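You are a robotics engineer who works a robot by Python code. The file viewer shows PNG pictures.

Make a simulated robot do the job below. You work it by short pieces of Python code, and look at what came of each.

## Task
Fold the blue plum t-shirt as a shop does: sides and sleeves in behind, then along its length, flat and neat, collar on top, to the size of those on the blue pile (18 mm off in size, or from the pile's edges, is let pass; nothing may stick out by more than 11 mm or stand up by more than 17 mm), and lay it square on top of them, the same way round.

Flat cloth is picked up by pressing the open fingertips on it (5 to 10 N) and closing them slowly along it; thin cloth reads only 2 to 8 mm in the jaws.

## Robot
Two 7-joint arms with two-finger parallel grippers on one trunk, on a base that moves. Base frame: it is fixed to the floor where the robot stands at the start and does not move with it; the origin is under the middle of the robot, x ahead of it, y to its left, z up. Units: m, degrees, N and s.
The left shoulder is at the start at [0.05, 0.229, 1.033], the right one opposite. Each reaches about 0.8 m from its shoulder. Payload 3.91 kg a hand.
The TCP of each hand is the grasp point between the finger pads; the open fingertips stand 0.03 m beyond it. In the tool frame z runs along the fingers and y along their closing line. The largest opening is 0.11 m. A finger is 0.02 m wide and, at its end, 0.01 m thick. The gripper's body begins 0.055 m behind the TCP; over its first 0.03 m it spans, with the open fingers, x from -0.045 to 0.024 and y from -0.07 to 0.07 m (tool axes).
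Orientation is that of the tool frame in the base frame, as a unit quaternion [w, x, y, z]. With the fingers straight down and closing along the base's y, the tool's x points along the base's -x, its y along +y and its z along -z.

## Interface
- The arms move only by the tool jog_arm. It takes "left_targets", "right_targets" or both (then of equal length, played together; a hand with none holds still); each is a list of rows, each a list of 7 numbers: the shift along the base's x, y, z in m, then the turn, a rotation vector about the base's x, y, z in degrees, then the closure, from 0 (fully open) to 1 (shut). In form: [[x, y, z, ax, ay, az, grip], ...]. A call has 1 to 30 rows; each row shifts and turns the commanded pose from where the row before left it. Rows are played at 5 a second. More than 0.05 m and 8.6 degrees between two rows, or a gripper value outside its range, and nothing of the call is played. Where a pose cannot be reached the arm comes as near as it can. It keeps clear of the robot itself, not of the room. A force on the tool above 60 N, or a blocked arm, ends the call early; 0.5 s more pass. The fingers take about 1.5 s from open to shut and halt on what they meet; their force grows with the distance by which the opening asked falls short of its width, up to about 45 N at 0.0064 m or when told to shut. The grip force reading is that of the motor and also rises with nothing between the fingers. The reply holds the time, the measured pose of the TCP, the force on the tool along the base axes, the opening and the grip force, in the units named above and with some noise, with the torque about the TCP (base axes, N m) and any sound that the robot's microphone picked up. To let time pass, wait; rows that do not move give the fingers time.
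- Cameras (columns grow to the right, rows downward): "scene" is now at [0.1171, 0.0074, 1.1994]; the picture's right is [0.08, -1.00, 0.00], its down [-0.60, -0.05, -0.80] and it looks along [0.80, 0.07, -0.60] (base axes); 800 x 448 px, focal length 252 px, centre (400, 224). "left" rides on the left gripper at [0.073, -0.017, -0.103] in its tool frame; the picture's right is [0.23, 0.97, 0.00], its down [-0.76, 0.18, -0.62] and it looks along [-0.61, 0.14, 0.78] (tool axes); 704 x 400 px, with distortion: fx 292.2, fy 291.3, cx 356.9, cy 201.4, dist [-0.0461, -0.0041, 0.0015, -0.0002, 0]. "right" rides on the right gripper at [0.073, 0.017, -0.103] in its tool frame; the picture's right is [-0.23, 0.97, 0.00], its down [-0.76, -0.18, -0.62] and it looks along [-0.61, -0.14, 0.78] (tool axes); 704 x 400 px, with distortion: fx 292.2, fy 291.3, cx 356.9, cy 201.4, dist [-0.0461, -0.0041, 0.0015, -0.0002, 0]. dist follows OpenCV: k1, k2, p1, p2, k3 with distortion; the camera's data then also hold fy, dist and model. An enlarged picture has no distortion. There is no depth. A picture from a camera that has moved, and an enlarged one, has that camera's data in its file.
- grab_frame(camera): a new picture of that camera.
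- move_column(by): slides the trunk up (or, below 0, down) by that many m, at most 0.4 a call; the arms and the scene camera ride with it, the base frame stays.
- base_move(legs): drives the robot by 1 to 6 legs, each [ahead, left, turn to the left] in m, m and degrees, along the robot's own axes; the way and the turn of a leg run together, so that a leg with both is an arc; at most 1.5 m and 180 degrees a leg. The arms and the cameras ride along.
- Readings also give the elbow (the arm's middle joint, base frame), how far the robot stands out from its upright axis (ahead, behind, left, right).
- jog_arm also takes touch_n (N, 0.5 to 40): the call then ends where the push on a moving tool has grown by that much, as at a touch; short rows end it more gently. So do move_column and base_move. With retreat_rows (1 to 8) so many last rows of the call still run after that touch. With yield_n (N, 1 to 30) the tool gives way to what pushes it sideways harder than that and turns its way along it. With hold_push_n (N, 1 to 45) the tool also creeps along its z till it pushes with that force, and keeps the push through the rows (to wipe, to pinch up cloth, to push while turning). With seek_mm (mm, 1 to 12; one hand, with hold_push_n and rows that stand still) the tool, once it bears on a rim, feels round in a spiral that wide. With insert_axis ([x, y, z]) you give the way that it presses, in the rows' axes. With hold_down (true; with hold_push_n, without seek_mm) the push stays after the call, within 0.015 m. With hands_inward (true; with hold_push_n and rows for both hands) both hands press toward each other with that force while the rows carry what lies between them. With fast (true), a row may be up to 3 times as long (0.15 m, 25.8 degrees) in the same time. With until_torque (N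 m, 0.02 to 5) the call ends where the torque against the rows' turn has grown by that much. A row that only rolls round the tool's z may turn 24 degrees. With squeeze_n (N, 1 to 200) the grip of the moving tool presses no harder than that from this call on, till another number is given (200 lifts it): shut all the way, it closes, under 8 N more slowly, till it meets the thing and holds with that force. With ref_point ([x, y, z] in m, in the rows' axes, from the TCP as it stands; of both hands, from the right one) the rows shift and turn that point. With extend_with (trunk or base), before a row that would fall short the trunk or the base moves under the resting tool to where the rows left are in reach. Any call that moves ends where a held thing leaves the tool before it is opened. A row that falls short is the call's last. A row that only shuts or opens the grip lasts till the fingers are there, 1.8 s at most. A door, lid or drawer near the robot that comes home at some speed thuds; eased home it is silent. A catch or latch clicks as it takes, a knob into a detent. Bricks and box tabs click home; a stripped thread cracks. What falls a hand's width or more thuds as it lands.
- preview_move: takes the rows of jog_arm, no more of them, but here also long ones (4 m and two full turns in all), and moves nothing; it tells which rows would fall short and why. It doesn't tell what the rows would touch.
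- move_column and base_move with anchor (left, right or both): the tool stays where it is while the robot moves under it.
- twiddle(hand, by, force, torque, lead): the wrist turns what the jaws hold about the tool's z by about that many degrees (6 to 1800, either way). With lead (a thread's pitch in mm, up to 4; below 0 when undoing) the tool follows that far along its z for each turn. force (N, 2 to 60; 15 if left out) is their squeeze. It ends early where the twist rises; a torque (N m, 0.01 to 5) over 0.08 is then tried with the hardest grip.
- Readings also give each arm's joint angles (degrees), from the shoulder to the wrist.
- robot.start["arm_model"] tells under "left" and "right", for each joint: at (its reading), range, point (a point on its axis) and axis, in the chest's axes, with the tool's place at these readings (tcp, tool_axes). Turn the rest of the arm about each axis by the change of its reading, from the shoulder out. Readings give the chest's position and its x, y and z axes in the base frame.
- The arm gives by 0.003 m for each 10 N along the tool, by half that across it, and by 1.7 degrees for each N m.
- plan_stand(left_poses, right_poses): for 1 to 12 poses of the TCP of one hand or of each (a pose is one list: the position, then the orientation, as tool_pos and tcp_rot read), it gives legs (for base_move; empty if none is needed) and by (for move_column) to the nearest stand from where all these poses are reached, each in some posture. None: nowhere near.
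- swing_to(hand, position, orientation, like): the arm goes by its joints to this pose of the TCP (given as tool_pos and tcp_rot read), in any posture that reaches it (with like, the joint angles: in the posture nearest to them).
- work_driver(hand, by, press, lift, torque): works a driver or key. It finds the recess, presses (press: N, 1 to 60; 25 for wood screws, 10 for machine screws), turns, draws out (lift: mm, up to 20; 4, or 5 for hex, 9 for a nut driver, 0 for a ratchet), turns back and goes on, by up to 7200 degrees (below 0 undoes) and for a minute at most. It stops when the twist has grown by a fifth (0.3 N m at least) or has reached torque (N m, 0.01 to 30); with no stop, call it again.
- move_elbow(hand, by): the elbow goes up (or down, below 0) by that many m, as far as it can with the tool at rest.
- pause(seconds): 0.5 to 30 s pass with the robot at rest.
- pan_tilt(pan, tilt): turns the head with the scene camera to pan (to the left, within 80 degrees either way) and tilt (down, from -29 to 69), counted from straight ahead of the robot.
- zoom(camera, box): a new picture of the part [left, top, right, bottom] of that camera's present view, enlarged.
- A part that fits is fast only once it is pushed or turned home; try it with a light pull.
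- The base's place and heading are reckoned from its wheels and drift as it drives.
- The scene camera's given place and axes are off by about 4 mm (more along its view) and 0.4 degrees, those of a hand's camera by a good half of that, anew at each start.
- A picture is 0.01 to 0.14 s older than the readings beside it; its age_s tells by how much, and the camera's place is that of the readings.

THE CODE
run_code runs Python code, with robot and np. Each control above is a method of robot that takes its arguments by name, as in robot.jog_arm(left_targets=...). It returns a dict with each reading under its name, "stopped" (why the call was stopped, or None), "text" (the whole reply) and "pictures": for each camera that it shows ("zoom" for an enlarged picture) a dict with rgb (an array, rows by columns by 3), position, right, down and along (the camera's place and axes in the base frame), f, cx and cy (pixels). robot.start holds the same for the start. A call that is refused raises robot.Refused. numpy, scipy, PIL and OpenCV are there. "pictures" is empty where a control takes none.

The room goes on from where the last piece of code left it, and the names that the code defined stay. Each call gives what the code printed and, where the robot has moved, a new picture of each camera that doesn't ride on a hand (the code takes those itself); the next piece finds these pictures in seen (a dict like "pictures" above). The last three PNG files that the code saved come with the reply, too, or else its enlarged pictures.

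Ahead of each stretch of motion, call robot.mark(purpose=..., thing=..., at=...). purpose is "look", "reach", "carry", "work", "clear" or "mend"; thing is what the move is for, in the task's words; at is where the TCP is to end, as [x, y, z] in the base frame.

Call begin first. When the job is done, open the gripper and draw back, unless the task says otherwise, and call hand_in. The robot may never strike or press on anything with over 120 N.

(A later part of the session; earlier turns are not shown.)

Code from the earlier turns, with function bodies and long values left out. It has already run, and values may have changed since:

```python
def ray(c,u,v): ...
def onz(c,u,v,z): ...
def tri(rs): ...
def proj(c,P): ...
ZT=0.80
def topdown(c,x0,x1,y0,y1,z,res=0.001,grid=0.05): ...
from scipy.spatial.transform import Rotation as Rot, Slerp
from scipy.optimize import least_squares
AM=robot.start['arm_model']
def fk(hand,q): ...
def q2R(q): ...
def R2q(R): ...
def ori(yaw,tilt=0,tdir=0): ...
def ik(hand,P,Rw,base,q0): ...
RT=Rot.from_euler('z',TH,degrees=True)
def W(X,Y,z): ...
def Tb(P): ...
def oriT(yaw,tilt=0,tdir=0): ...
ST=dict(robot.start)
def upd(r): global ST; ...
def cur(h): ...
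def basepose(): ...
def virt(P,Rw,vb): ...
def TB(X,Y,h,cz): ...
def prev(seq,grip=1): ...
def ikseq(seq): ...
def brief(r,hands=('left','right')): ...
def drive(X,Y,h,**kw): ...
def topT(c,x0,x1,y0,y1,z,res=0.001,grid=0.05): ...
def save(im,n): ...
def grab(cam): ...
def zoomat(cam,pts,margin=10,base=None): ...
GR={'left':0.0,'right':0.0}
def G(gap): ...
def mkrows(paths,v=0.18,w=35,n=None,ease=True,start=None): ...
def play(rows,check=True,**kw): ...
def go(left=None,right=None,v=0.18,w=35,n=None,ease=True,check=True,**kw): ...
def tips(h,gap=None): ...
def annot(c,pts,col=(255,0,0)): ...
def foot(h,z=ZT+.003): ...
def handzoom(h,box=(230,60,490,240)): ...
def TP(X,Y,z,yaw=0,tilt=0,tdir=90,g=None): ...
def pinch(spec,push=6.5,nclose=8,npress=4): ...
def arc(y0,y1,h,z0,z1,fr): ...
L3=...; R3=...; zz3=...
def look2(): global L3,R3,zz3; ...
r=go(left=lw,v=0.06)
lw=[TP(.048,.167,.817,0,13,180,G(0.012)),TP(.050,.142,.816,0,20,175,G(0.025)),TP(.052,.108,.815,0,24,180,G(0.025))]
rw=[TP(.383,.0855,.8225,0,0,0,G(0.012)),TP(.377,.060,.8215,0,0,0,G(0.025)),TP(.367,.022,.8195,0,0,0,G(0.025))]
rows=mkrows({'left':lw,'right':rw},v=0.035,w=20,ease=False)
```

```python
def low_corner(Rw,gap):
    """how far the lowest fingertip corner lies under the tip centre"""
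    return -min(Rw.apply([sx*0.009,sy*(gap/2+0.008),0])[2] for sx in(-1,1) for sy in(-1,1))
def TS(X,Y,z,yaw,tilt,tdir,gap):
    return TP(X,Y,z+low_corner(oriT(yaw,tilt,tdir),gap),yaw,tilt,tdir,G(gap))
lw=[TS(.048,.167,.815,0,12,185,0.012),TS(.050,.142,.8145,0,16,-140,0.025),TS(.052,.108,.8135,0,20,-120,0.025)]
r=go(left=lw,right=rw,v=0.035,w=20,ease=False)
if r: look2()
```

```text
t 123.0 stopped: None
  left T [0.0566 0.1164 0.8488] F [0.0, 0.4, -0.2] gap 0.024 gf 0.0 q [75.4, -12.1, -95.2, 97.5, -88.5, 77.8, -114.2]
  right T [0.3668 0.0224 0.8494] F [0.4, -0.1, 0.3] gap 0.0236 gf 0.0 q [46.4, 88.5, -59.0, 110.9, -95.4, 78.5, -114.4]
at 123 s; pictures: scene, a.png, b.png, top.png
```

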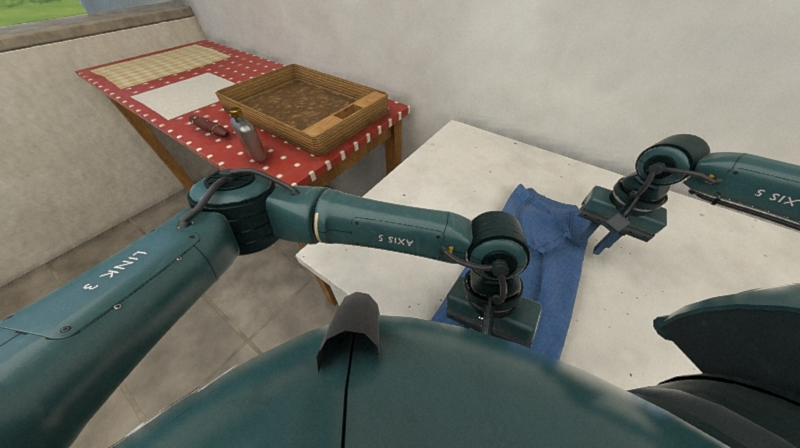

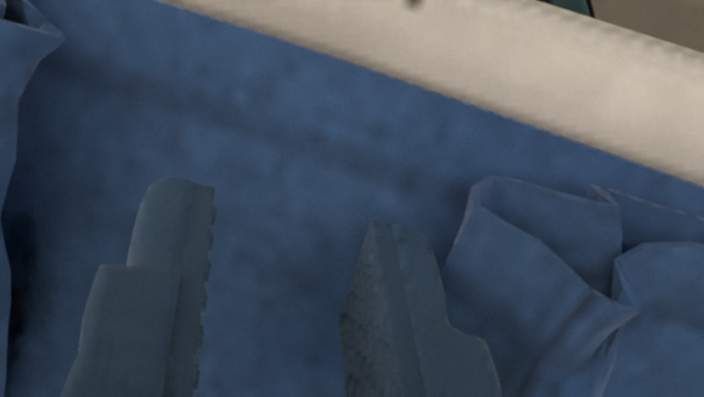

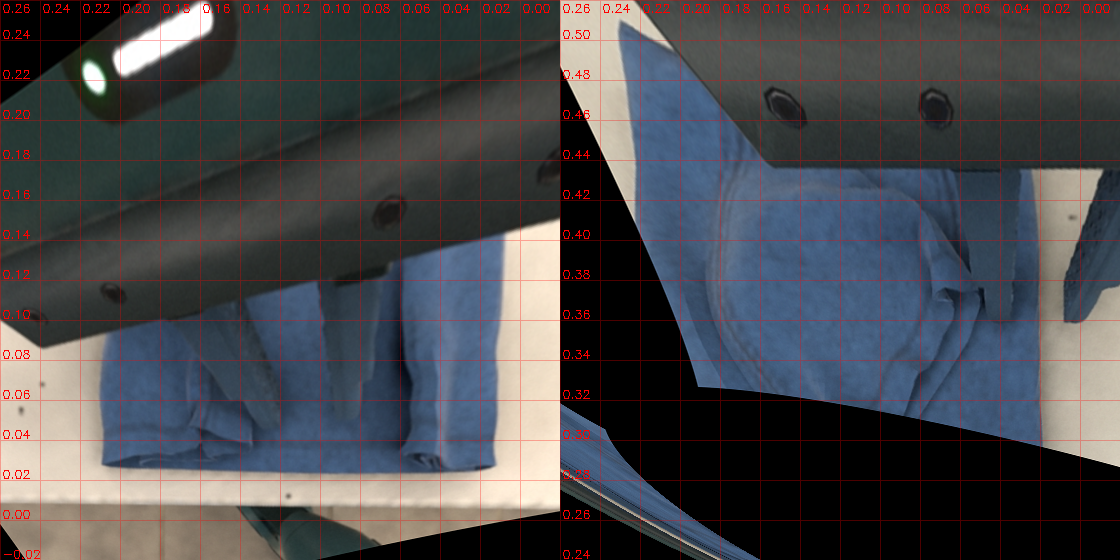

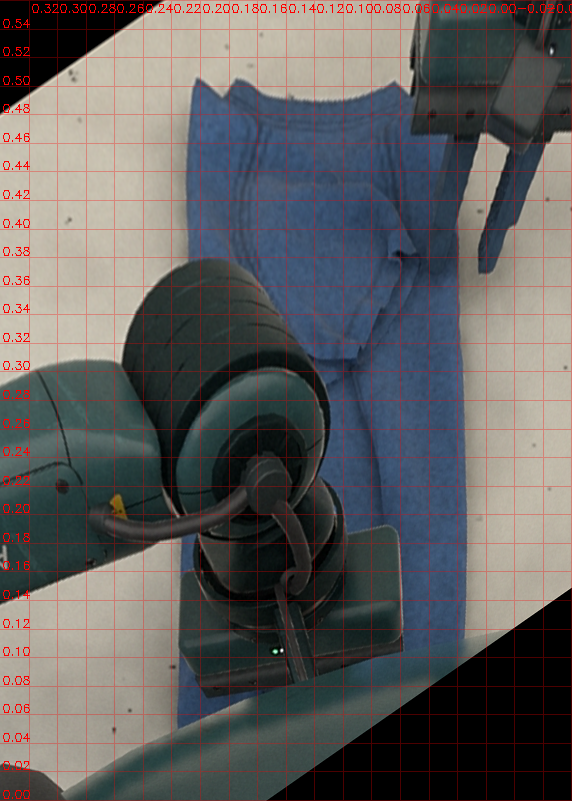

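```python
robot.mark(purpose='clear',thing='blue plum t-shirt',at=[float(v) for v in W(.36,-.03,1.0)])
r=go(left=[TP(.056,.125,.87,0,15,-120,G(0.025)),TP(.04,.33,.97,25,0,0,G(0.035))],right=[TP(.367,.02,.87,0,0,0,G(0.025)),TP(.27,.10,.97,25,0,0,G(0.035))],v=0.15)
L3=grab('left');R3=grab('right');save(np.vstack([L3['rgb'],R3['rgb']]),'lr.png')
r=drive(-0.29,0.09,0)
r=upd(robot.pan_tilt(pan=-8,tilt=48))
```

```text
t 125.9 stopped: None
  left T [0.0397 0.3308 1.0003] F [0.0, 0.2, 0.1] gap 0.0347 gf 0.0 q [96.1, 17.2, -80.4, 114.5, -79.7, 97.7, -99.9]
  right T [0.2703 0.1    0.9996] F [0.2, -0.2, 0.1] gap 0.0334 gf 0.0 q [62.9, 74.1, -42.7, 126.4, -83.2, 111.3, -111.8]
base T [-0.2871  0.0913] 0.5100000000000007 chest z 1.1103 stopped None
at 129 s; pictures: scene, lr.png
```

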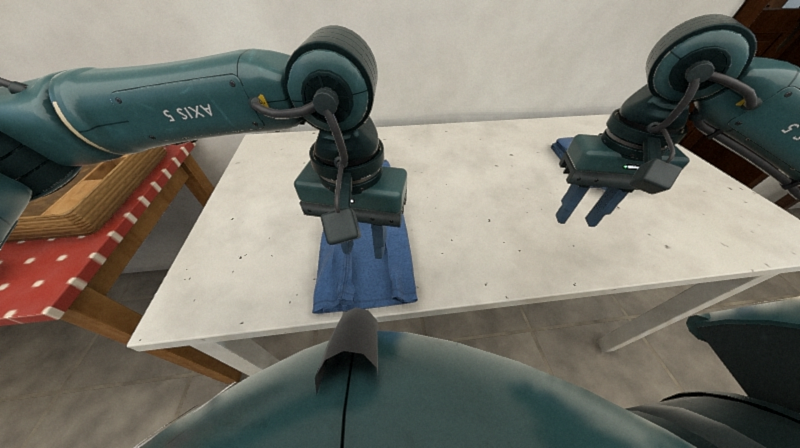

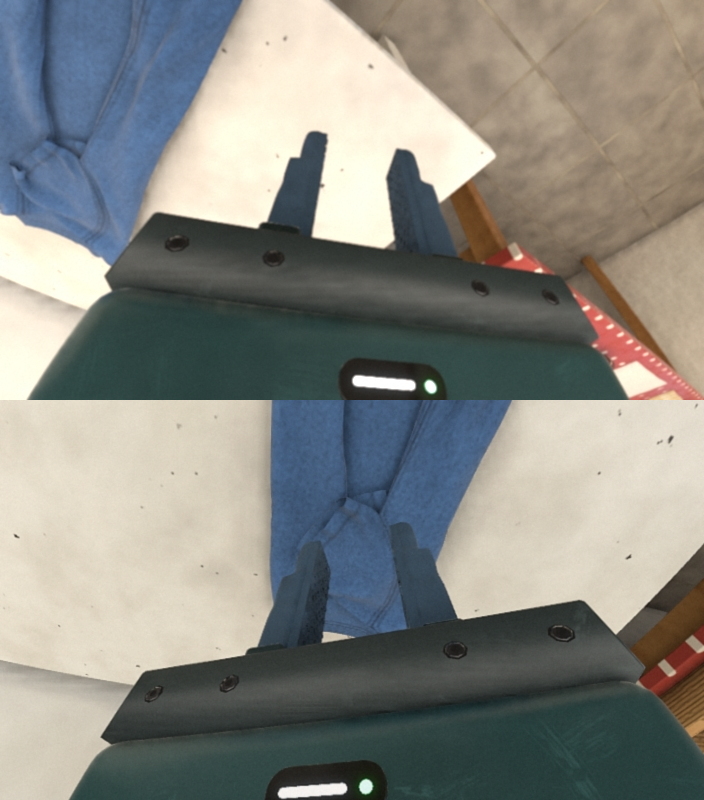

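```python
zh=robot.zoom(camera='scene',box=[300,250,434,325])['pictures']['zoom'];save(zh['rgb'],'a.png')
L4=grab('left');R4=grab('right');save(np.vstack([L4['rgb'],R4['rgb']]),'lr.png')
save(np.hstack([topT(L3,0.1,0.56,-0.02,0.26,ZT+.01,0.0007,0.02),topT(R3,0.1,0.56,-0.02,0.26,ZT+.01,0.0007,0.02)]),'b.png')
print(Tb(onz(zh,75,378,.803)),Tb(onz(zh,700,308,.803)))
```

```text
[0.0259 0.2153 0.803 ] [0.0226 0.0192 0.803 ]
at 129 s; pictures: a.png, lr.png, b.png
```

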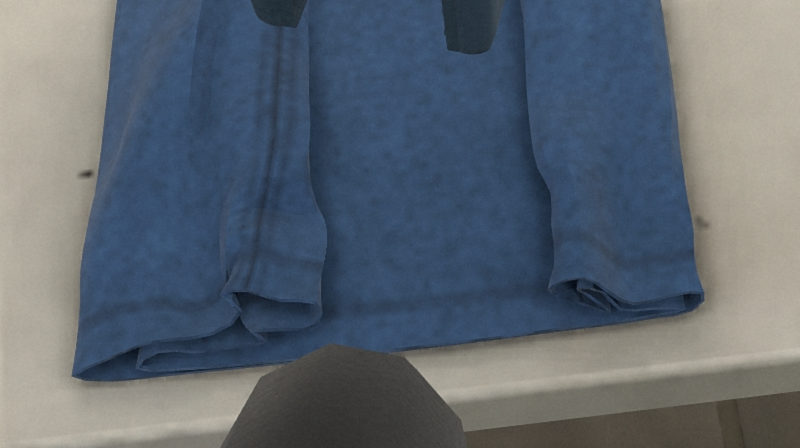

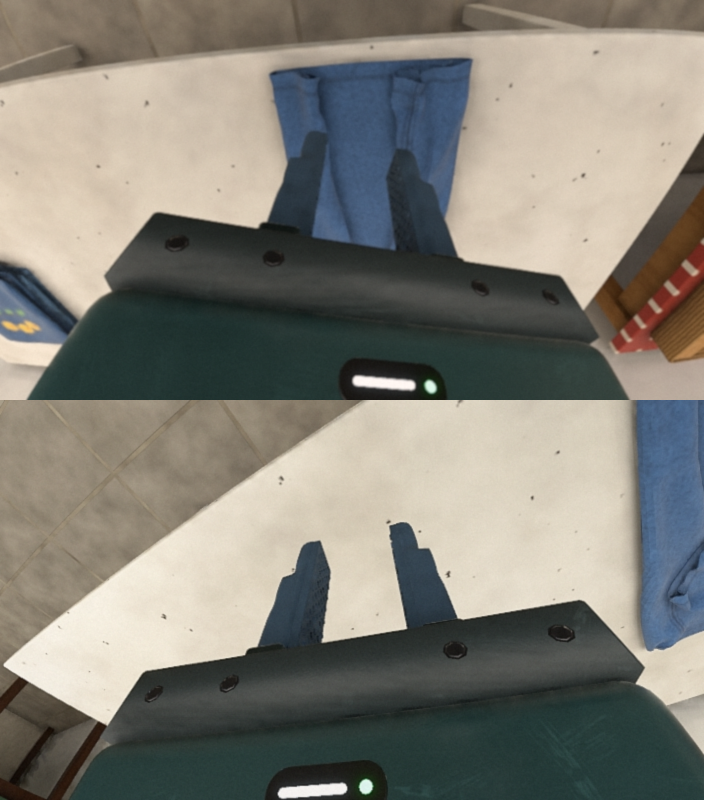

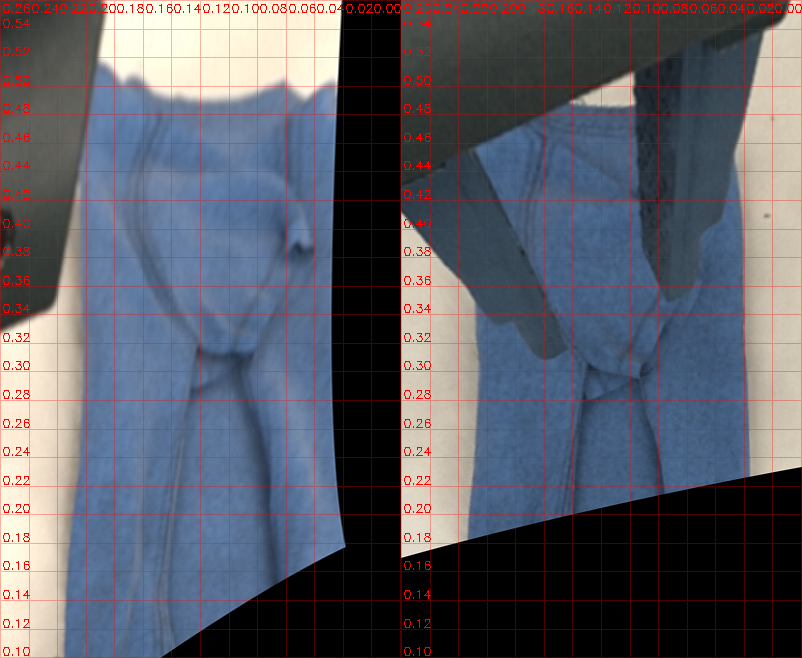

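```python
zl=robot.zoom(camera='left',box=[262,45,482,165])['pictures']['zoom'];save(zl['rgb'],'b.png')
zh2=robot.zoom(camera='scene',box=[305,280,425,320])['pictures']['zoom'];save(zh2['rgb'],'a.png')
zr=robot.zoom(camera='right',box=[590,60,704,260])['pictures']['zoom'];save(zr['rgb'],'c.png')
```

```text
at 129 s; pictures: b.png, a.png, c.png
```

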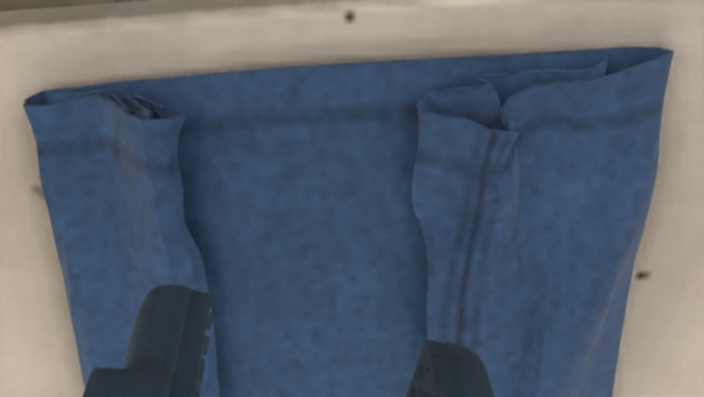

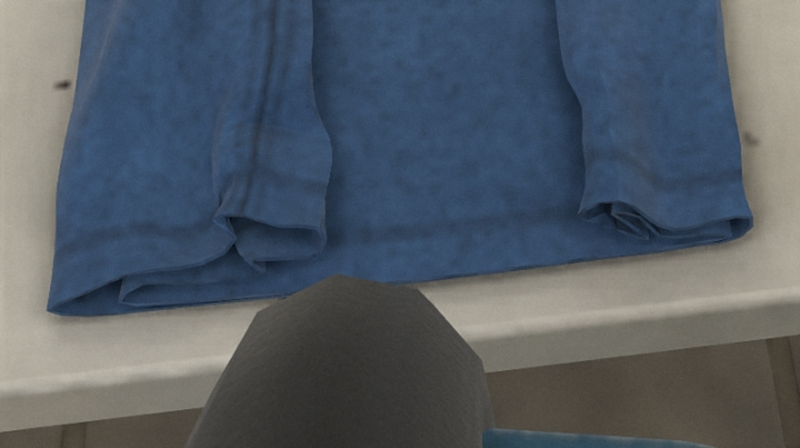

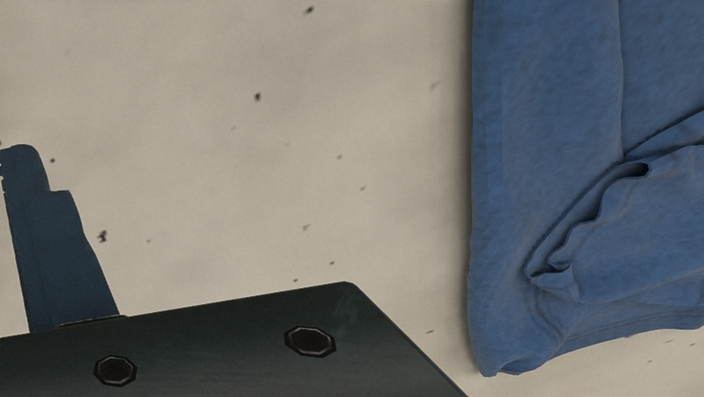

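```python
for n,(a_,b_) in dict(Lfold=((48,311),(672,51)),Rfold=((753,222),(25,102)),Rapex=((579,213),(186,115)),Rtop=((603,203),(143,118)),Lseam=((215,214),(520,132)),Ledge=((322,229),(420,111)),speck=((63,85),(643,274))).items():
    p,e=tri([ray(zh2,*a_),ray(zl,*b_)]);print(n,Tb(p),np.round(e,4))
```

```text
Lfold [0.0372 0.2206 0.777 ] [0.0031 0.0031]
Rfold [0.0241 0.0162 0.8119] [0.0027 0.0027]
Rapex [0.0313 0.0645 0.8151] [0.0028 0.0028]
Rtop [0.0242 0.0571 0.8371] [0.0046 0.0046]
Lseam [0.0518 0.1688 0.7974] [0.0032 0.0032]
Ledge [0.0395 0.1363 0.8062] [0.0036 0.0036]
speck [0.1256 0.2298 0.7554] [0.003 0.003]
at 129 s; pictures: none, as the robot has not moved
```

```python
b=basepose()
v1=TB(-0.15,0.11,0,1.06);v2=TB(-0.26,0.11,0,1.06)
def seqfold(yl,yr):
  return [(v1,TP(.40,.195,.90,yl),TP(.40,.035,.90,yr)),(v1,TP(.462,.195,.806,yl),TP(.462,.035,.806,yr)),(v1,TP(.31,.195,.965,yl,15,0),TP(.31,.035,.965,yr,15,0)),(v2,TP(.20,.195,.965,yl,15,0),TP(.20,.035,.965,yr,15,0)),(v2,TP(.055,.195,.83,yl,0,0),TP(.055,.035,.83,yr,0,0))]
for h,yaws in (('left',(90,-90)),('right',(90,-90))):
  for yw in yaws:
    for q0 in (ST[h+'_joint angles'],[60,40,-50,70,-120,90,0],[60,40,-50,70,-120,90,120],[100,20,-110,50,-70,85,-100],[100,20,-110,50,-70,85,120]):
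      q=np.array(q0,float);o=''
      for vb,pl,pr in seqfold(yw,yw)[1::2]+seqfold(yw,yw)[4:]:
        p=pl if h=='left' else pr
        q,e,er=ik(h,p[0],p[1],vb,q);o+=' %s e%.0f/%.0f |'%(np.round(q).astype(int),e,er)
      print(h,yw,o)
```

```text
left 90  [ 87   7 -90  44 -92  87 -53] e0/0 | [102  30 -82 106 -91  97 -15] e0/0 | [ 88  34 -90 128 -92  90   4] e0/0 |
left 90  [  76    5  -62   44 -119   97  -56] e0/0 | [  86   26  -63  106 -103  112  -16] e0/0 | [  68   31  -70  128 -100  108    2] e0/0 |
left 90  [  95  -20  144   21 -141  -83   97] e12/4 | [ 113  -20  144   23 -136 -112   96] e116/33 | [133 -20 144 139 -95 -75  -7] e128/37 |
left 90  [  95    5 -113   44  -70   78  -55] e0/0 | [ 122   29 -107  106  -77   78  -16] e0/0 | [ 112   30 -114  128  -82   69    3] e0/0 |
left 90  [  74    3  -55   44   54 -100  122] e0/0 | [  86   26  -63  106   77 -112  164] e0/0 | [  56   31  -59  128   75 -112  169] e14/8 |
left -90  [ 116    8 -144   90  -98   34 -169] e36/33 | [ 125   27 -109  117  -90   75 -169] e24/17 | [ 100   31 -102  130  -90   80 -169] e6/4 |
left -90  [  71    0  -44   44 -138  103  119] e0/0 | [  86   26  -63  106 -103  112  164] e0/0 | [  56   31  -59  128 -105  112  169] e14/8 |
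left -90  [  75    4  -58   44 -123   99  123] e0/0 | [  86   26  -63  106 -103  112  164] e0/0 | [  56   31  -59  128 -105  112  169] e14/8 |
left -90  [ 116    8 -144   90  -98   34 -169] e36/33 | [ 125   27 -109  117  -90   75 -169] e24/17 | [ 100   31 -102  130  -90   80 -169] e6/4 |
left -90  [  94    6 -111   44  -72   79  126] e0/0 | [ 120   29 -104  106  -79   80  164] e0/0 | [ 139    9 -141  128  -58   37  169] e0/0 |
right 90  [ 116    6 -144   89  -96   34 -169] e36/33 | [ 123   26 -107  116  -90   77 -169] e23/17 | [  99   30 -100  129  -90   82 -169] e5/3 |
right 90  [  71   -1  -45   42 -137  103  120] e0/0 | [  86   24  -63  105 -103  112  164] e0/0 | [  56   29  -59  127 -106  112  169] e15/8 |
right 90  [  75    2  -58   42 -123   99  123] e0/0 | [  86   24  -63  105 -103  112  164] e0/0 | [  56   29  -59  127 -106  112  169] e15/8 |
right 90  [ 116    6 -144   89  -96   34 -169] e36/33 | [ 123   26 -107  116  -90   77 -169] e23/17 | [  99   30 -100  129  -90   82 -169] e5/3 |
right 90  [  94    4 -111   42  -72   80  126] e0/0 | [ 120   28 -104  105  -79   80  165] e0/0 | [ 139    7 -140  127  -56   36  169] e0/0 |
right -90  [  78    4  -66   42 -115   96  -55] e0/0 | [  86   24  -63  105 -103  112  -16] e0/0 | [  68   29  -71  127 -101  108    4] e0/0 |
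right -90  [  77    3  -62   42 -119   97  -56] e0/0 | [  86   24  -63  105 -103  112  -16] e0/0 | [  68   29  -71  127 -101  108    4] e0/0 |
right -90  [  94  -20  144   17 -142  -84  100] e12/4 | [ 108  -20  144   12 -138 -112  104] e125/29 | [133 -20 144 140 -94 -77  -8] e135/38 |
right -90  [  95    4 -113   42  -70   79  -55] e0/0 | [ 122   27 -106  105  -77   78  -16] e0/0 | [ 112   28 -113  127  -82   68    4] e0/0 |
right -90  [  74    1  -52   42   51 -100  122] e0/0 | [  86   24  -63  105   77 -112  164] e0/0 | [  56   29  -59  127   74 -112  169] e15/8 |
at 129 s; pictures: none, as the robot has not moved
```

```python
robot.mark(purpose='reach',thing='blue plum t-shirt: shoulder corners',at=[float(v) for v in W(.46,.04,.836)])
def swing(h,pose,like):
    r=upd(robot.swing_to(hand=h,position=[float(v) for v in pose[0]],orientation=[float(v) for v in R2q(pose[1])],like=[float(v) for v in like]));brief(r,(h,));return r
pl=TP(.30,.205,.90,-90);pr=TP(.30,.03,.90,90)
ql=ik('left',pl[0],pl[1],basepose(),np.array([90,10,-100,55,-80,85,125.]));qr=ik('right',pr[0],pr[1],basepose(),np.array([90,10,-100,55,-80,85,125.]))
print(ql,qr)
r=swing('left',pl,ql[0]);r=swing('right',pr,qr[0])
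L4=grab('left');R4=grab('right');save(np.vstack([L4['rgb'],R4['rgb']]),'lr.png')
```

```text
(array([ 95.7547,  15.7902, -99.5972,  58.6016, -81.0683,  86.0795, 131.5298]), np.float64(0.0001110225169827565), np.float64(4.437624358582255e-05)) (array([ 95.4356,   9.5317, -99.4027,  54.422 , -80.6738,  86.2542, 134.6409]), np.float64(5.9690657148054715e-05), np.float64(3.518057633116573e-05))
t 134.3 stopped: None
  left T [0.2996 0.205  0.9299] F [-0.2, 0.2, 0.2] gap 0.0347 gf 0.1 q [94.8, 15.4, -97.9, 56.8, -82.3, 87.1, 130.4]
t 139.5 stopped: None
  right T [0.2999 0.0304 0.9293] F [0.2, -0.3, 0.0] gap 0.0334 gf 0.1 q [94.8, 8.0, -98.7, 51.4, -81.2, 87.0, 133.3]
at 140 s; pictures: scene, lr.png
```

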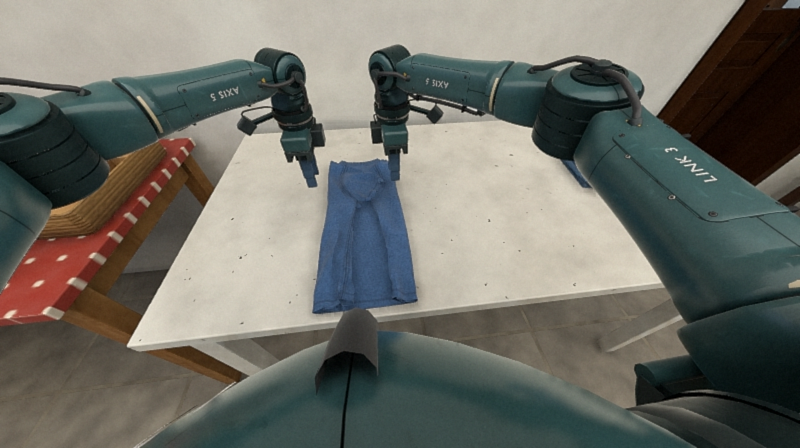

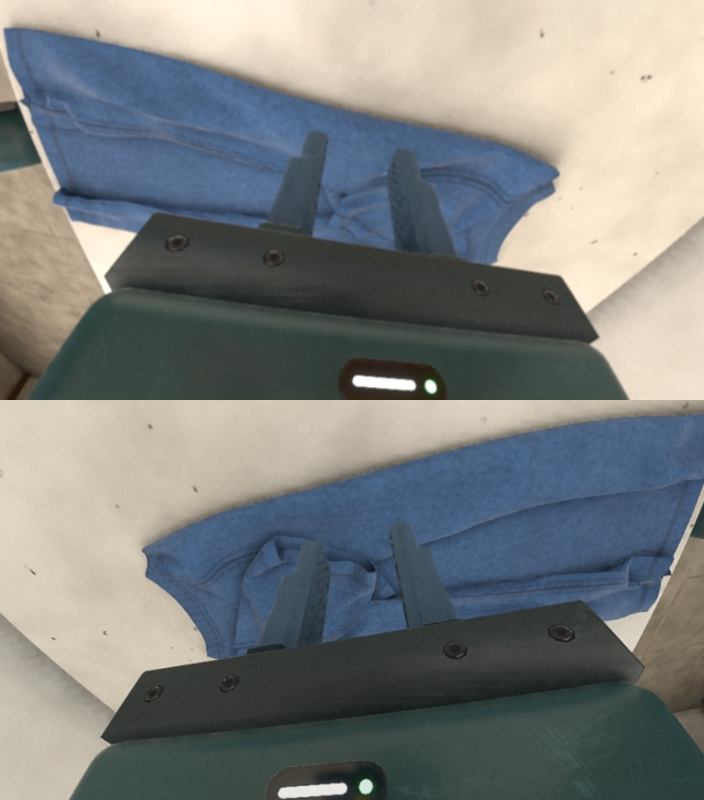

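```python
zs=robot.zoom(camera='scene',box=[290,150,440,325])['pictures']['zoom']
save(topT(zs,-0.02,0.56,-0.04,0.28,ZT+.007,0.0007,0.02),'top.png')
r=drive(-0.15,0.10,0);brief(r)
L4=grab('left');R4=grab('right');save(np.vstack([annot(L4,tips('left')+foot('left',.81)),annot(R4,tips('right')+foot('right',.81))]),'lr.png')
save(np.hstack([topT(L4,0.34,0.56,0.0,0.24,ZT+.01,0.0005,0.02),topT(R4,0.34,0.56,0.0,0.24,ZT+.01,0.0005,0.02)]),'b.png')
```

```text
base T [-0.1567  0.0958] -0.29000000000000004 chest z 1.1109 stopped None
t 141.4 stopped: None
  left T [0.4374 0.2073 0.9298] F [-0.2, 0.5, 0.3] gap 0.0347 gf 0.0 q [94.7, 15.3, -97.9, 56.7, -82.4, 87.0, 130.2]
  right T [0.4359 0.0322 0.9301] F [0.1, -0.2, 0.0] gap 0.0334 gf 0.1 q [94.8, 8.0, -98.7, 51.4, -81.2, 87.0, 133.2]
at 141 s; pictures: scene, top.png, lr.png, b.png
```

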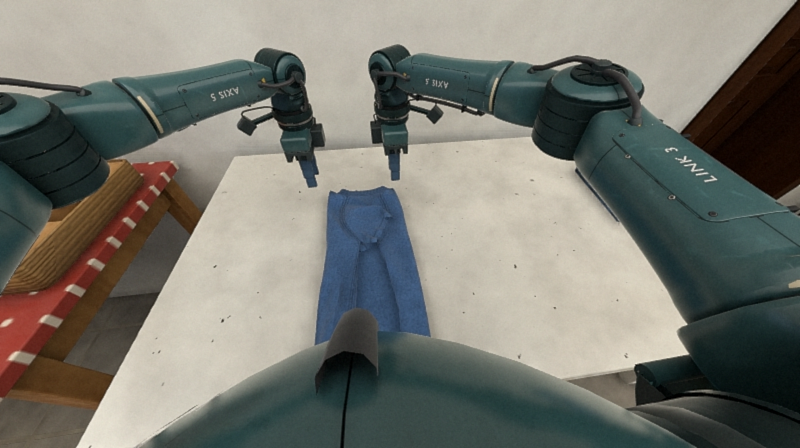

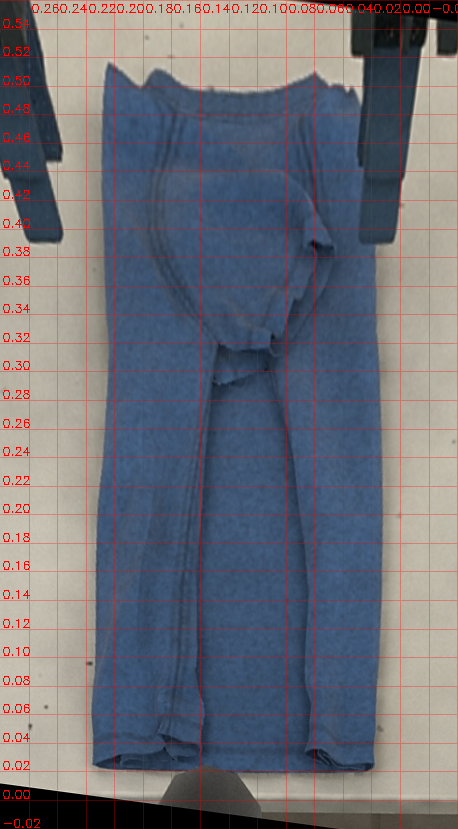

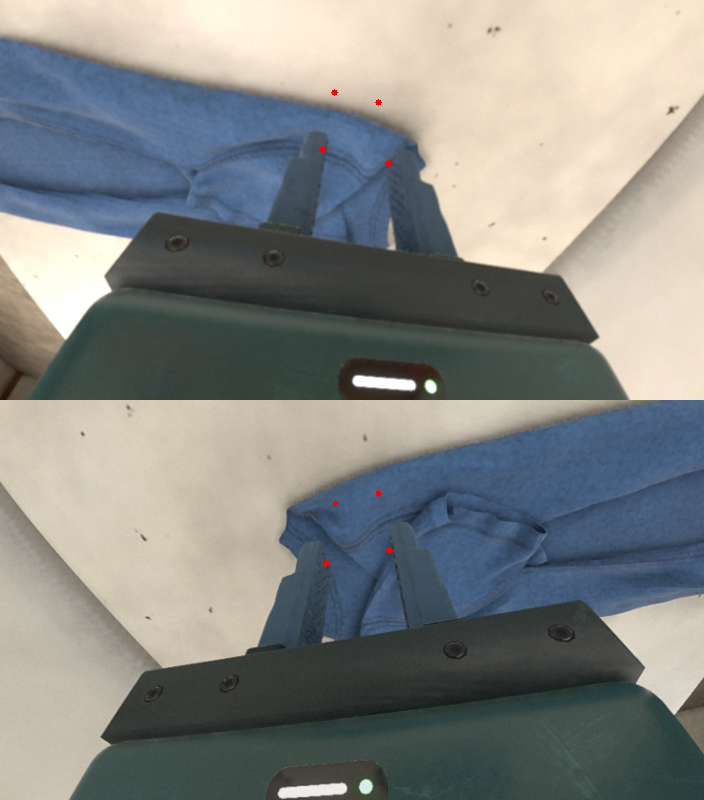

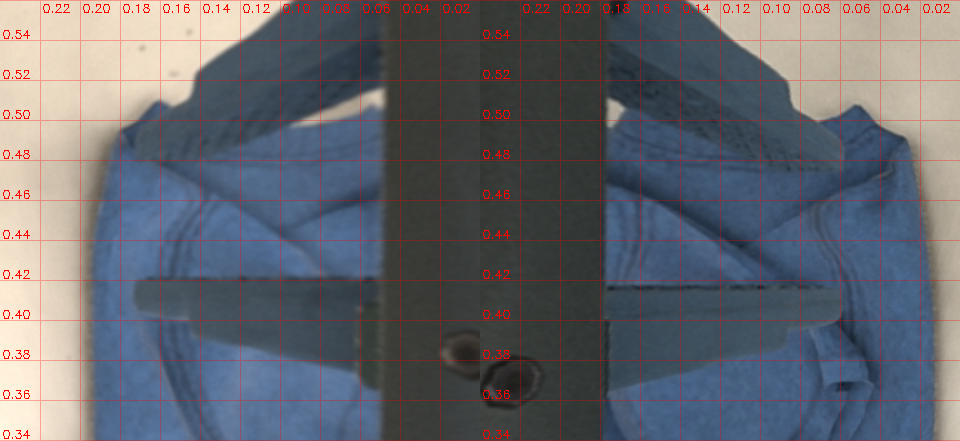

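```python
gg=G(0.037)
r=go(left=[TP(.455,.178,.85,-90,0,0,gg),TP(.457,.176,.828,-90,0,0,gg)],right=[TP(.454,.036,.85,90,0,0,gg),TP(.455,.036,.828,90,0,0,gg)],v=0.08)
if r:
  L4=grab('left');R4=grab('right');save(np.vstack([annot(L4,tips('left')+foot('left',.809)),annot(R4,tips('right')+foot('right',.809))]),'lr.png')
  save(np.vstack([handzoom('left',(250,80,470,210))['rgb'],handzoom('right',(240,70,460,200))['rgb']]),'a.png')
```

```text
t 143.3 stopped: None
  left T [0.4572 0.1761 0.8581] F [-0.3, 0.2, 0.1] gap 0.0376 gf 0.0 q [87.0, 5.4, -99.4, 41.4, -84.5, 81.1, 126.2]
  right T [0.4551 0.0362 0.8578] F [0.4, -0.4, 0.2] gap 0.0364 gf 0.0 q [87.1, 1.6, -100.5, 37.8, -83.4, 81.5, 125.9]
at 143 s; pictures: scene, lr.png, a.png
```

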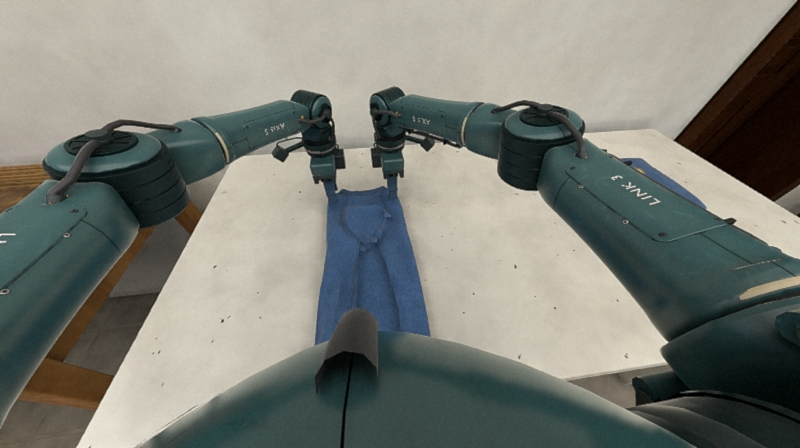

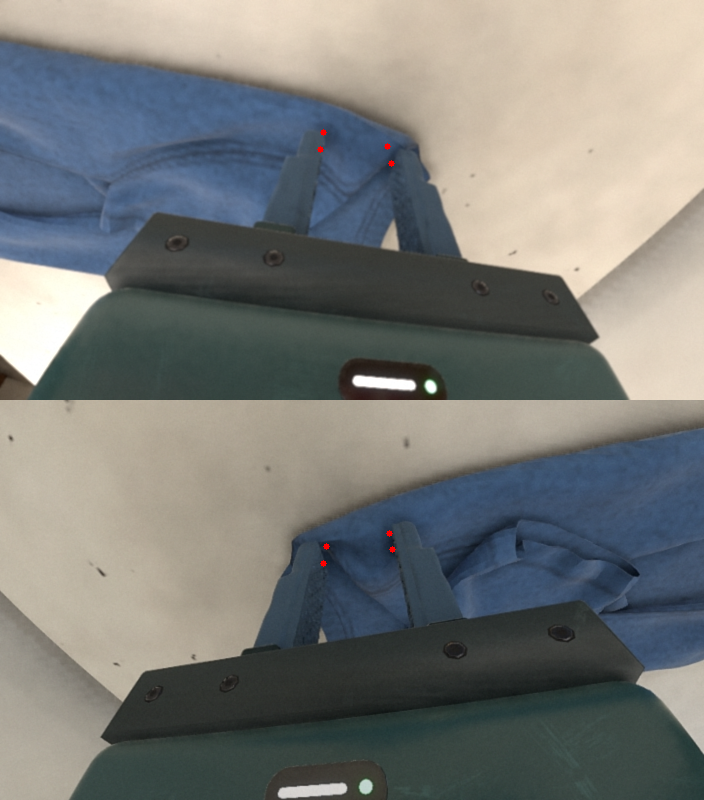

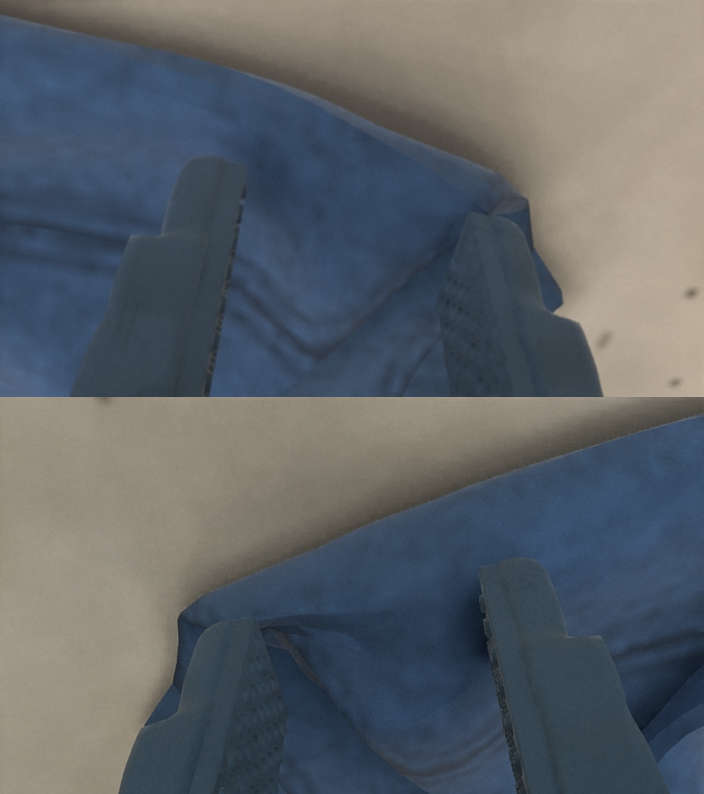

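```python
r=go(left=[TP(.456,.177,.802,-90,0,0,gg)],right=[TP(.454,.035,.802,90,0,0,gg)],v=0.025,ease=False,touch_n=3)
robot.mark(purpose='work',thing='blue plum t-shirt: fold along its length',at=[float(v) for v in W(.055,.035,.855)])
def pinch(spec,push=7,nclose=8,npress=5):
    rows={}
    for h,d in spec.items():
        d=RT.apply(d);g0=GR[h];gs=np.linspace(g0,1,nclose+1)[1:]
        # the hand's shift trails the grip by one row, as the fingers start later
        sh=[0]+[1/nclose]*nclose+[0];gs=list(gs)+[1.0,1.0]
        rows[h+'_targets']=[[0,0,0,0,0,0,g0]]*npress+[[float(d[0]*k),float(d[1]*k),float(d[2]*k),0,0,0,float(x)] for k,x in zip(sh,gs)]
    return play(rows,check=False,hold_push_n=push)
r=pinch({'left':[-0.011,0,0],'right':[-0.011,0,0]})
save(np.vstack([handzoom('left',(250,80,470,210))['rgb'],handzoom('right',(240,70,460,200))['rgb']]),'a.png')
save(robot.zoom(camera='scene',box=[305,165,425,255])['pictures']['zoom']['rgb'],'b.png')
```

```text
t 145.1 stopped: stopped in row 6 (right hand): the force on the tool changed by as much as was asked; the commanded pose now lies on the row's line, as far along as the tool got
  left T [0.456  0.1767 0.8383] F [0.0, 0.3, 0.7] gap 0.0366 gf 0.0 q [85.1, 4.8, -100.0, 40.3, -85.2, 79.5, 125.8]
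  right T [0.4542 0.035  0.8389] F [0.2, 0.0, 1.7] gap 0.0364 gf 0.1 q [85.4, 1.9, -101.1, 38.2, -84.3, 79.3, 125.8]
t 148.6 stopped: None
  left T [0.4456 0.1765 0.8367] F [1.9, 0.0, 6.7] gap 0.0037 gf 17.0 q [85.3, 7.4, -100.4, 46.4, -86.0, 78.6, 129.3]
  right T [0.4431 0.0353 0.8382] F [2.3, 0.7, 7.3] gap 0.0032 gf 11.4 q [85.8, 4.8, -101.4, 44.8, -84.8, 78.4, 129.7]
at 149 s; pictures: scene, a.png, b.png
```

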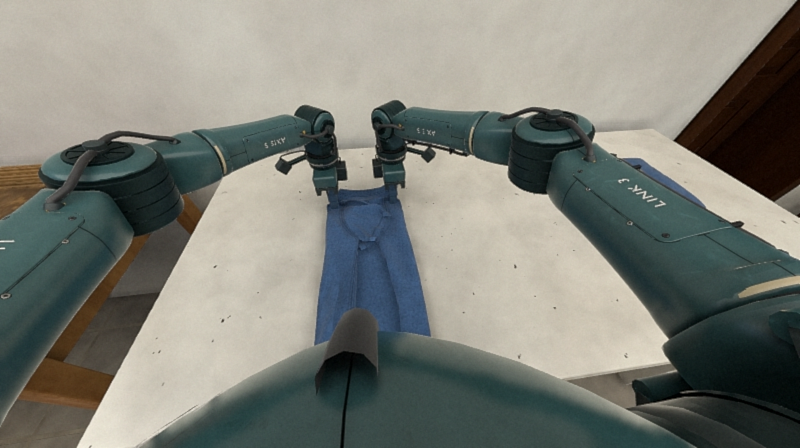

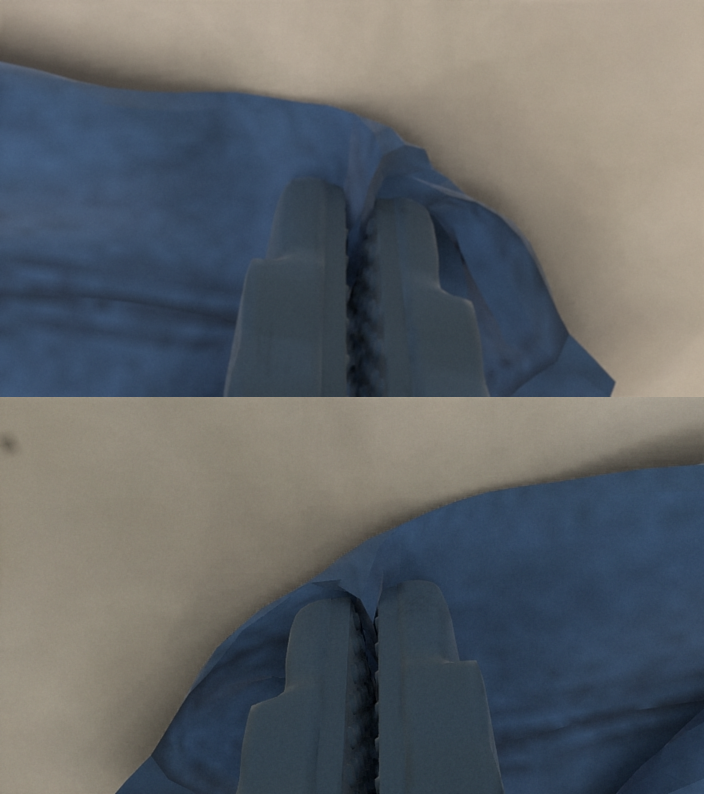

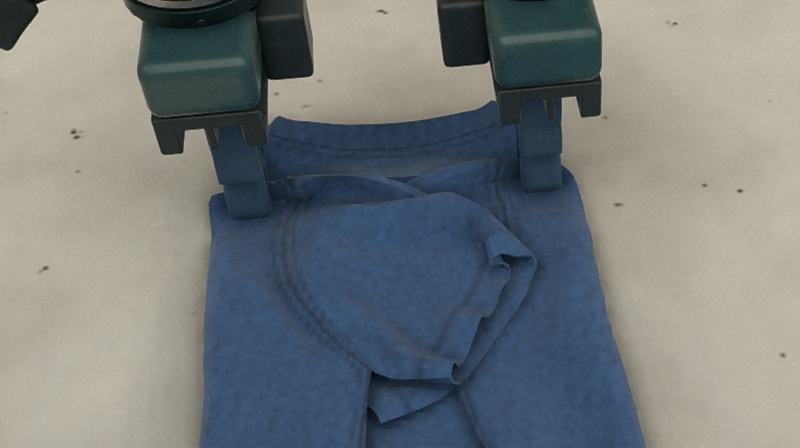

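```python
b=basepose();v2=TB(-0.47,0.10,0,b[3])
YL,YR=0.1775,0.034
def both(X,z,p,gl=None,dy=0): return TP(X,YL+dy,z,-90,p,0,gl),TP(X,YR+dy,z,90,p,0,gl)
sq=[(b,*both(.41,.87,12)),(b,*both(.34,.935,30)),(b,*both(.262,.972,45)),(v2,*both(.262,.972,45)),(v2,*both(.17,.915,55)),(v2,*both(.10,.86,62)),(v2,*both(.072,.838,65)),(v2,*both(-.02,.815,80))]
ikseq(sq);print(prev(sq)['text'])
```

```text
[  94   22 -100   80  -96   76  150] e0/0 | [  94   17 -102   77  -94   75  151] e0/0 |
 [  84   32  -80  114 -122   93  169] e0/0 | [  82   27  -78  111 -124   95  169] e0/0 |
 [  65   30  -64  138 -145  112  169] e6/4 | [  66   26  -65  136 -146  112  169] e8/5 |
 [  79   11  -64   60 -144   72  135] e0/0 | [  79    9  -64   59 -144   72  136] e0/0 |
 [  67   24  -72   95 -161   76  158] e0/0 | [  67   23  -73   94 -161   76  159] e0/0 |
 [  68   31  -86  107 -161   77  169] e9/10 | [  68   29  -86  106 -161   77  169] e10/11 |
 [  66   32  -87  111 -161   77  169] e15/16 | [  66   30  -87  110 -161   78  169] e15/16 |
 [  64   36  -89  125 -161   84  169] e38/36 | [  64   34  -90  124 -161   86  169] e38/37 |
left hand would fall short: row 3, 6, 7, 8 (row 3: joint 6, 7 at its end (1 is at the shoulder); short by 0.008 m and 1.0 degrees; another posture of the arm reaches the last pose; with extend_with the robot looks for a place from which the rows are in reach)
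right hand would fall short: row 3, 6, 7, 8 (row 3: joint 6, 7 at its end (1 is at the shoulder); short by 0.012 m and 2.0 degrees; another posture of the arm reaches the last pose; with extend_with the robot looks for a place from which the rows are in reach)
at 149 s; pictures: scene
```

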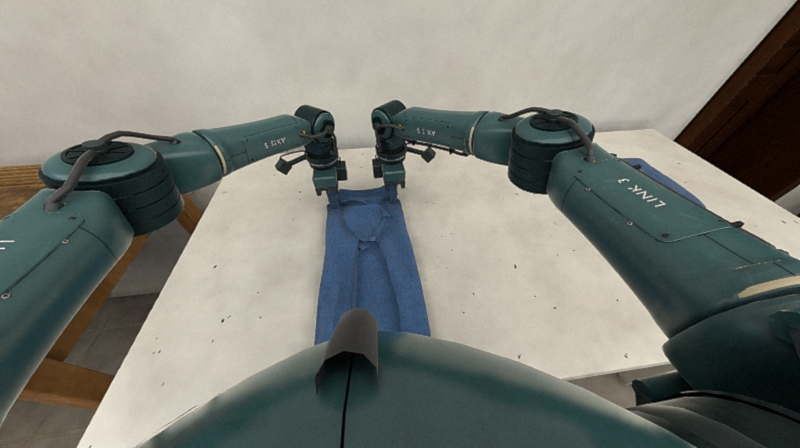

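```python
def ikmargin(hand,P,Rw,base,q0):
    bx,by,h,cz=base;Rb=Rot.from_euler('z',h,degrees=True)
    p=Rb.inv().apply(np.array(P)-[bx,by,cz]);Rt=(Rb.inv()*Rw);rg=np.array(AM[hand]['range'],float)
    def f(q):
        a,b_,_=fk(hand,q);m=np.minimum(q-rg[:,0],rg[:,1]-q)
        return np.r_[(a-p)*3000,np.degrees((Rot.from_matrix(b_)*Rt.inv()).as_rotvec())*10,np.maximum(0,30-m)*0.15]
    r=least_squares(f,q0);q=r.x;m=np.minimum(q-rg[:,0],rg[:,1]-q)
    return q,m.min(),np.linalg.norm(r.fun[:3])/3
q0=np.array([79,11,-64,60,-144,72,135.])
for pitch in (45,65,85):
  for cz in (0.95,1.03,1.11,1.2):
    o=''
    for bx in (-0.47,-0.55,-0.63):
        p=TP(.072,YL,.838,-90,pitch,0);q,m,e=ikmargin('left',p[0],p[1],TB(bx,0.10,0,cz),q0);o+=' %s m%.0f e%.0f|'%(np.round(q).astype(int),m,e)
    print(pitch,cz,o)
```

```text
45 0.95  [  76   27  -66  113 -140   99  160] m12 e0| [  79   23  -68   94 -140   88  151] m21 e0| [  85   16  -74   71 -135   75  143] m29 e0|
45 1.03  [  65   28  -68  113 -152   93  160] m12 e0| [  71   24  -71   94 -148   82  154] m16 e0| [  79   17  -79   71 -139   67  149] m23 e0|
45 1.11  [  54   28  -70  109 -163   86  160] m1 e0| [  63   24  -75   90 -155   74  158] m9 e0| [  73   16  -84   67 -145   59  153] m19 e0|
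45 1.2  [  45   26  -73  100 -173   75  162] m-9 e0| [  55   21  -77   81 -164   64  161] m0 e0| [  67   12  -88   55 -150   49  157] m14 e0|
65 0.95  [  68   30  -71  122 -168   95  165] m-4 e0| [  72   27  -72  105 -165   81  161] m-1 e0| [  78   22  -77   85 -160   67  159] m4 e0|
65 1.03  [  56   30  -74  119 -181   88  166] m-17 e0| [  61   27  -72  102 -176   76  163] m-12 e0| [  68   21  -76   82 -171   62  162] m-7 e0|
65 1.11  [  45   29  -75  112 -192   79  169] m-28 e0| [  50   24  -71   95 -187   68  166] m-23 e0| [  58   18  -74   75 -182   56  165] m-18 e0|
65 1.2  [  35   26  -74   99 -204   68  174] m-40 e0| [  41   20  -70   83 -199   57  171] m-35 e0| [  51   12  -74   60 -194   45  174] m-30 e0|
85 0.95  [  63   32  -82  123 -197   89  173] m-33 e0| [  61   28  -74  107 -196   75  169] m-32 e0| [  64   22  -70   88 -195   61  168] m-31 e0|
85 1.03  [  60   32  -92  116 -206   86  184] m-42 e0| [  54   27  -78  100 -206   70  178] m-42 e0| [  57   20  -73   81 -206   57  178] m-42 e0|
85 1.11  [  63   27 -108  105 -210   87  200] m-46 e0| [  60   25  -98   90 -210   71  198] m-46 e0| [  64   17  -97   70 -207   58  202] m-43 e0|
85 1.2  [  61   19 -122   89 -210   87  217] m-46 e0| [  63   14 -120   73 -207   74  220] m-48 e0| [  65    4 -124   49 -202   58  228] m-56 e0|
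at 149 s; pictures: none, as the robot has not moved
```

```python
def both(X,z,p,gl=None,dy=0,toe=0,dx=0): return TP(X+dx,YL+dy,z,-90-toe,p,0,gl),TP(X-dx,YR+dy,z,90+toe,p,0,gl)
for bx in (-0.38,-0.41):
  v2=TB(bx,0.10,0,b[3])
  sq=[(b,*both(.405,.875,12)),(b,*both(.315,.955,26,toe=5)),(v2,*both(.315,.955,26,toe=5)),(v2,*both(.255,.972,28,toe=4)),(v2,*both(.17,.915,28,toe=4)),(v2,*both(.10,.86,25,toe=4)),(v2,*both(.072,.838,20,toe=4)),(v2,*both(-.01,.83,10,toe=4))]
  ikseq(sq);print(prev(sq)['text'])
```

```text
[  94   22 -100   82  -95   76  151] e0/0 | [  95   18 -101   79  -94   76  152] e0/0 |
 [  98   33  -91  116 -108   87  169] e0/0 | [  93   28  -86  113 -111   92  169] e0/0 |
 [  94    9  -89   50 -105   74  128] e0/0 | [  92    7  -85   48 -109   76  127] e0/0 |
 [  96   20  -89   75 -108   78  143] e0/0 | [  94   18  -85   74 -112   81  143] e0/0 |
 [  92   28  -93  100 -116   80  161] e0/0 | [  88   26  -88   98 -118   83  160] e0/0 |
 [  82   31  -90  112 -123   85  169] e0/0 | [  80   29  -89  111 -124   87  169] e0/0 |
 [  77   31  -88  114 -122   87  169] e0/0 | [  75   29  -86  113 -123   89  169] e0/0 |
 [  59   30  -71  123 -122  105  169] e0/0 | [  57   27  -70  122 -124  107  169] e0/0 |
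every row is in reach
 [  94   22 -100   82  -95   76  151] e0/0 | [  95   18 -101   79  -94   76  152] e0/0 |
 [  98   33  -91  116 -108   87  169] e0/0 | [  93   28  -86  113 -111   92  169] e0/0 |
 [  93    0  -87   30 -104   72  117] e0/0 | [  93   -3  -83   27 -108   73  116] e0/0 |
 [  95   15  -89   65 -108   77  137] e0/0 | [  93   13  -84   63 -112   79  137] e0/0 |
 [  91   26  -92   92 -115   78  155] e0/0 | [  88   24  -87   91 -118   81  155] e0/0 |
 [  86   29  -95  106 -120   79  166] e0/0 | [  83   27  -91  105 -122   83  165] e0/0 |
 [  84   30  -95  107 -117   80  167] e0/0 | [  80   28  -91  106 -119   83  167] e0/0 |
 [  71   31  -82  117 -116   95  169] e0/0 | [  68   29  -79  116 -117   97  169] e0/0 |
every row is in reach
at 149 s; pictures: scene
```

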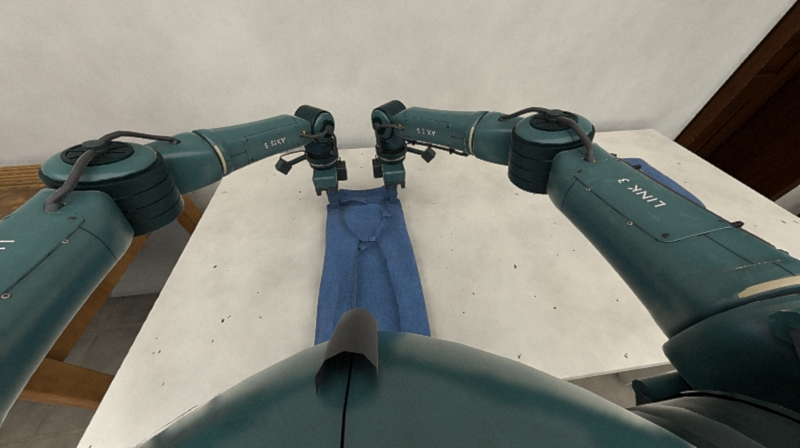

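```python
YL,YR=0.181,0.029
w1=both(.435,.83,3,1.0);w2=both(.40,.875,12,1.0,toe=2);w3=both(.318,.95,26,1.0,toe=5)
w1=(TP(.435,.177,.83,-90,3,0,1),TP(.434,.034,.83,90,3,0,1))
r=go(left=[w1[0],w2[0],w3[0]],right=[w1[1],w2[1],w3[1]],v=0.09,w=20)
L4=grab('left');R4=grab('right');save(np.vstack([L4['rgb'],R4['rgb']]),'lr.png')
save(robot.zoom(camera='scene',box=[260,130,480,340])['pictures']['zoom']['rgb'],'b.png')
```

```text
t 151.7 stopped: None
  left T [0.3039 0.1809 0.9721] F [-0.3, 0.2, 0.4] gap 0.0034 gf 16.4 q [106.0, 31.4, -101.4, 115.3, -104.6, 79.4, 171.3]
  right T [0.3043 0.029  0.9736] F [0.2, -0.2, -0.3] gap 0.0029 gf 10.8 q [107.4, 28.3, -102.5, 113.6, -103.3, 78.2, 172.3]
at 152 s; pictures: scene, lr.png, b.png
```

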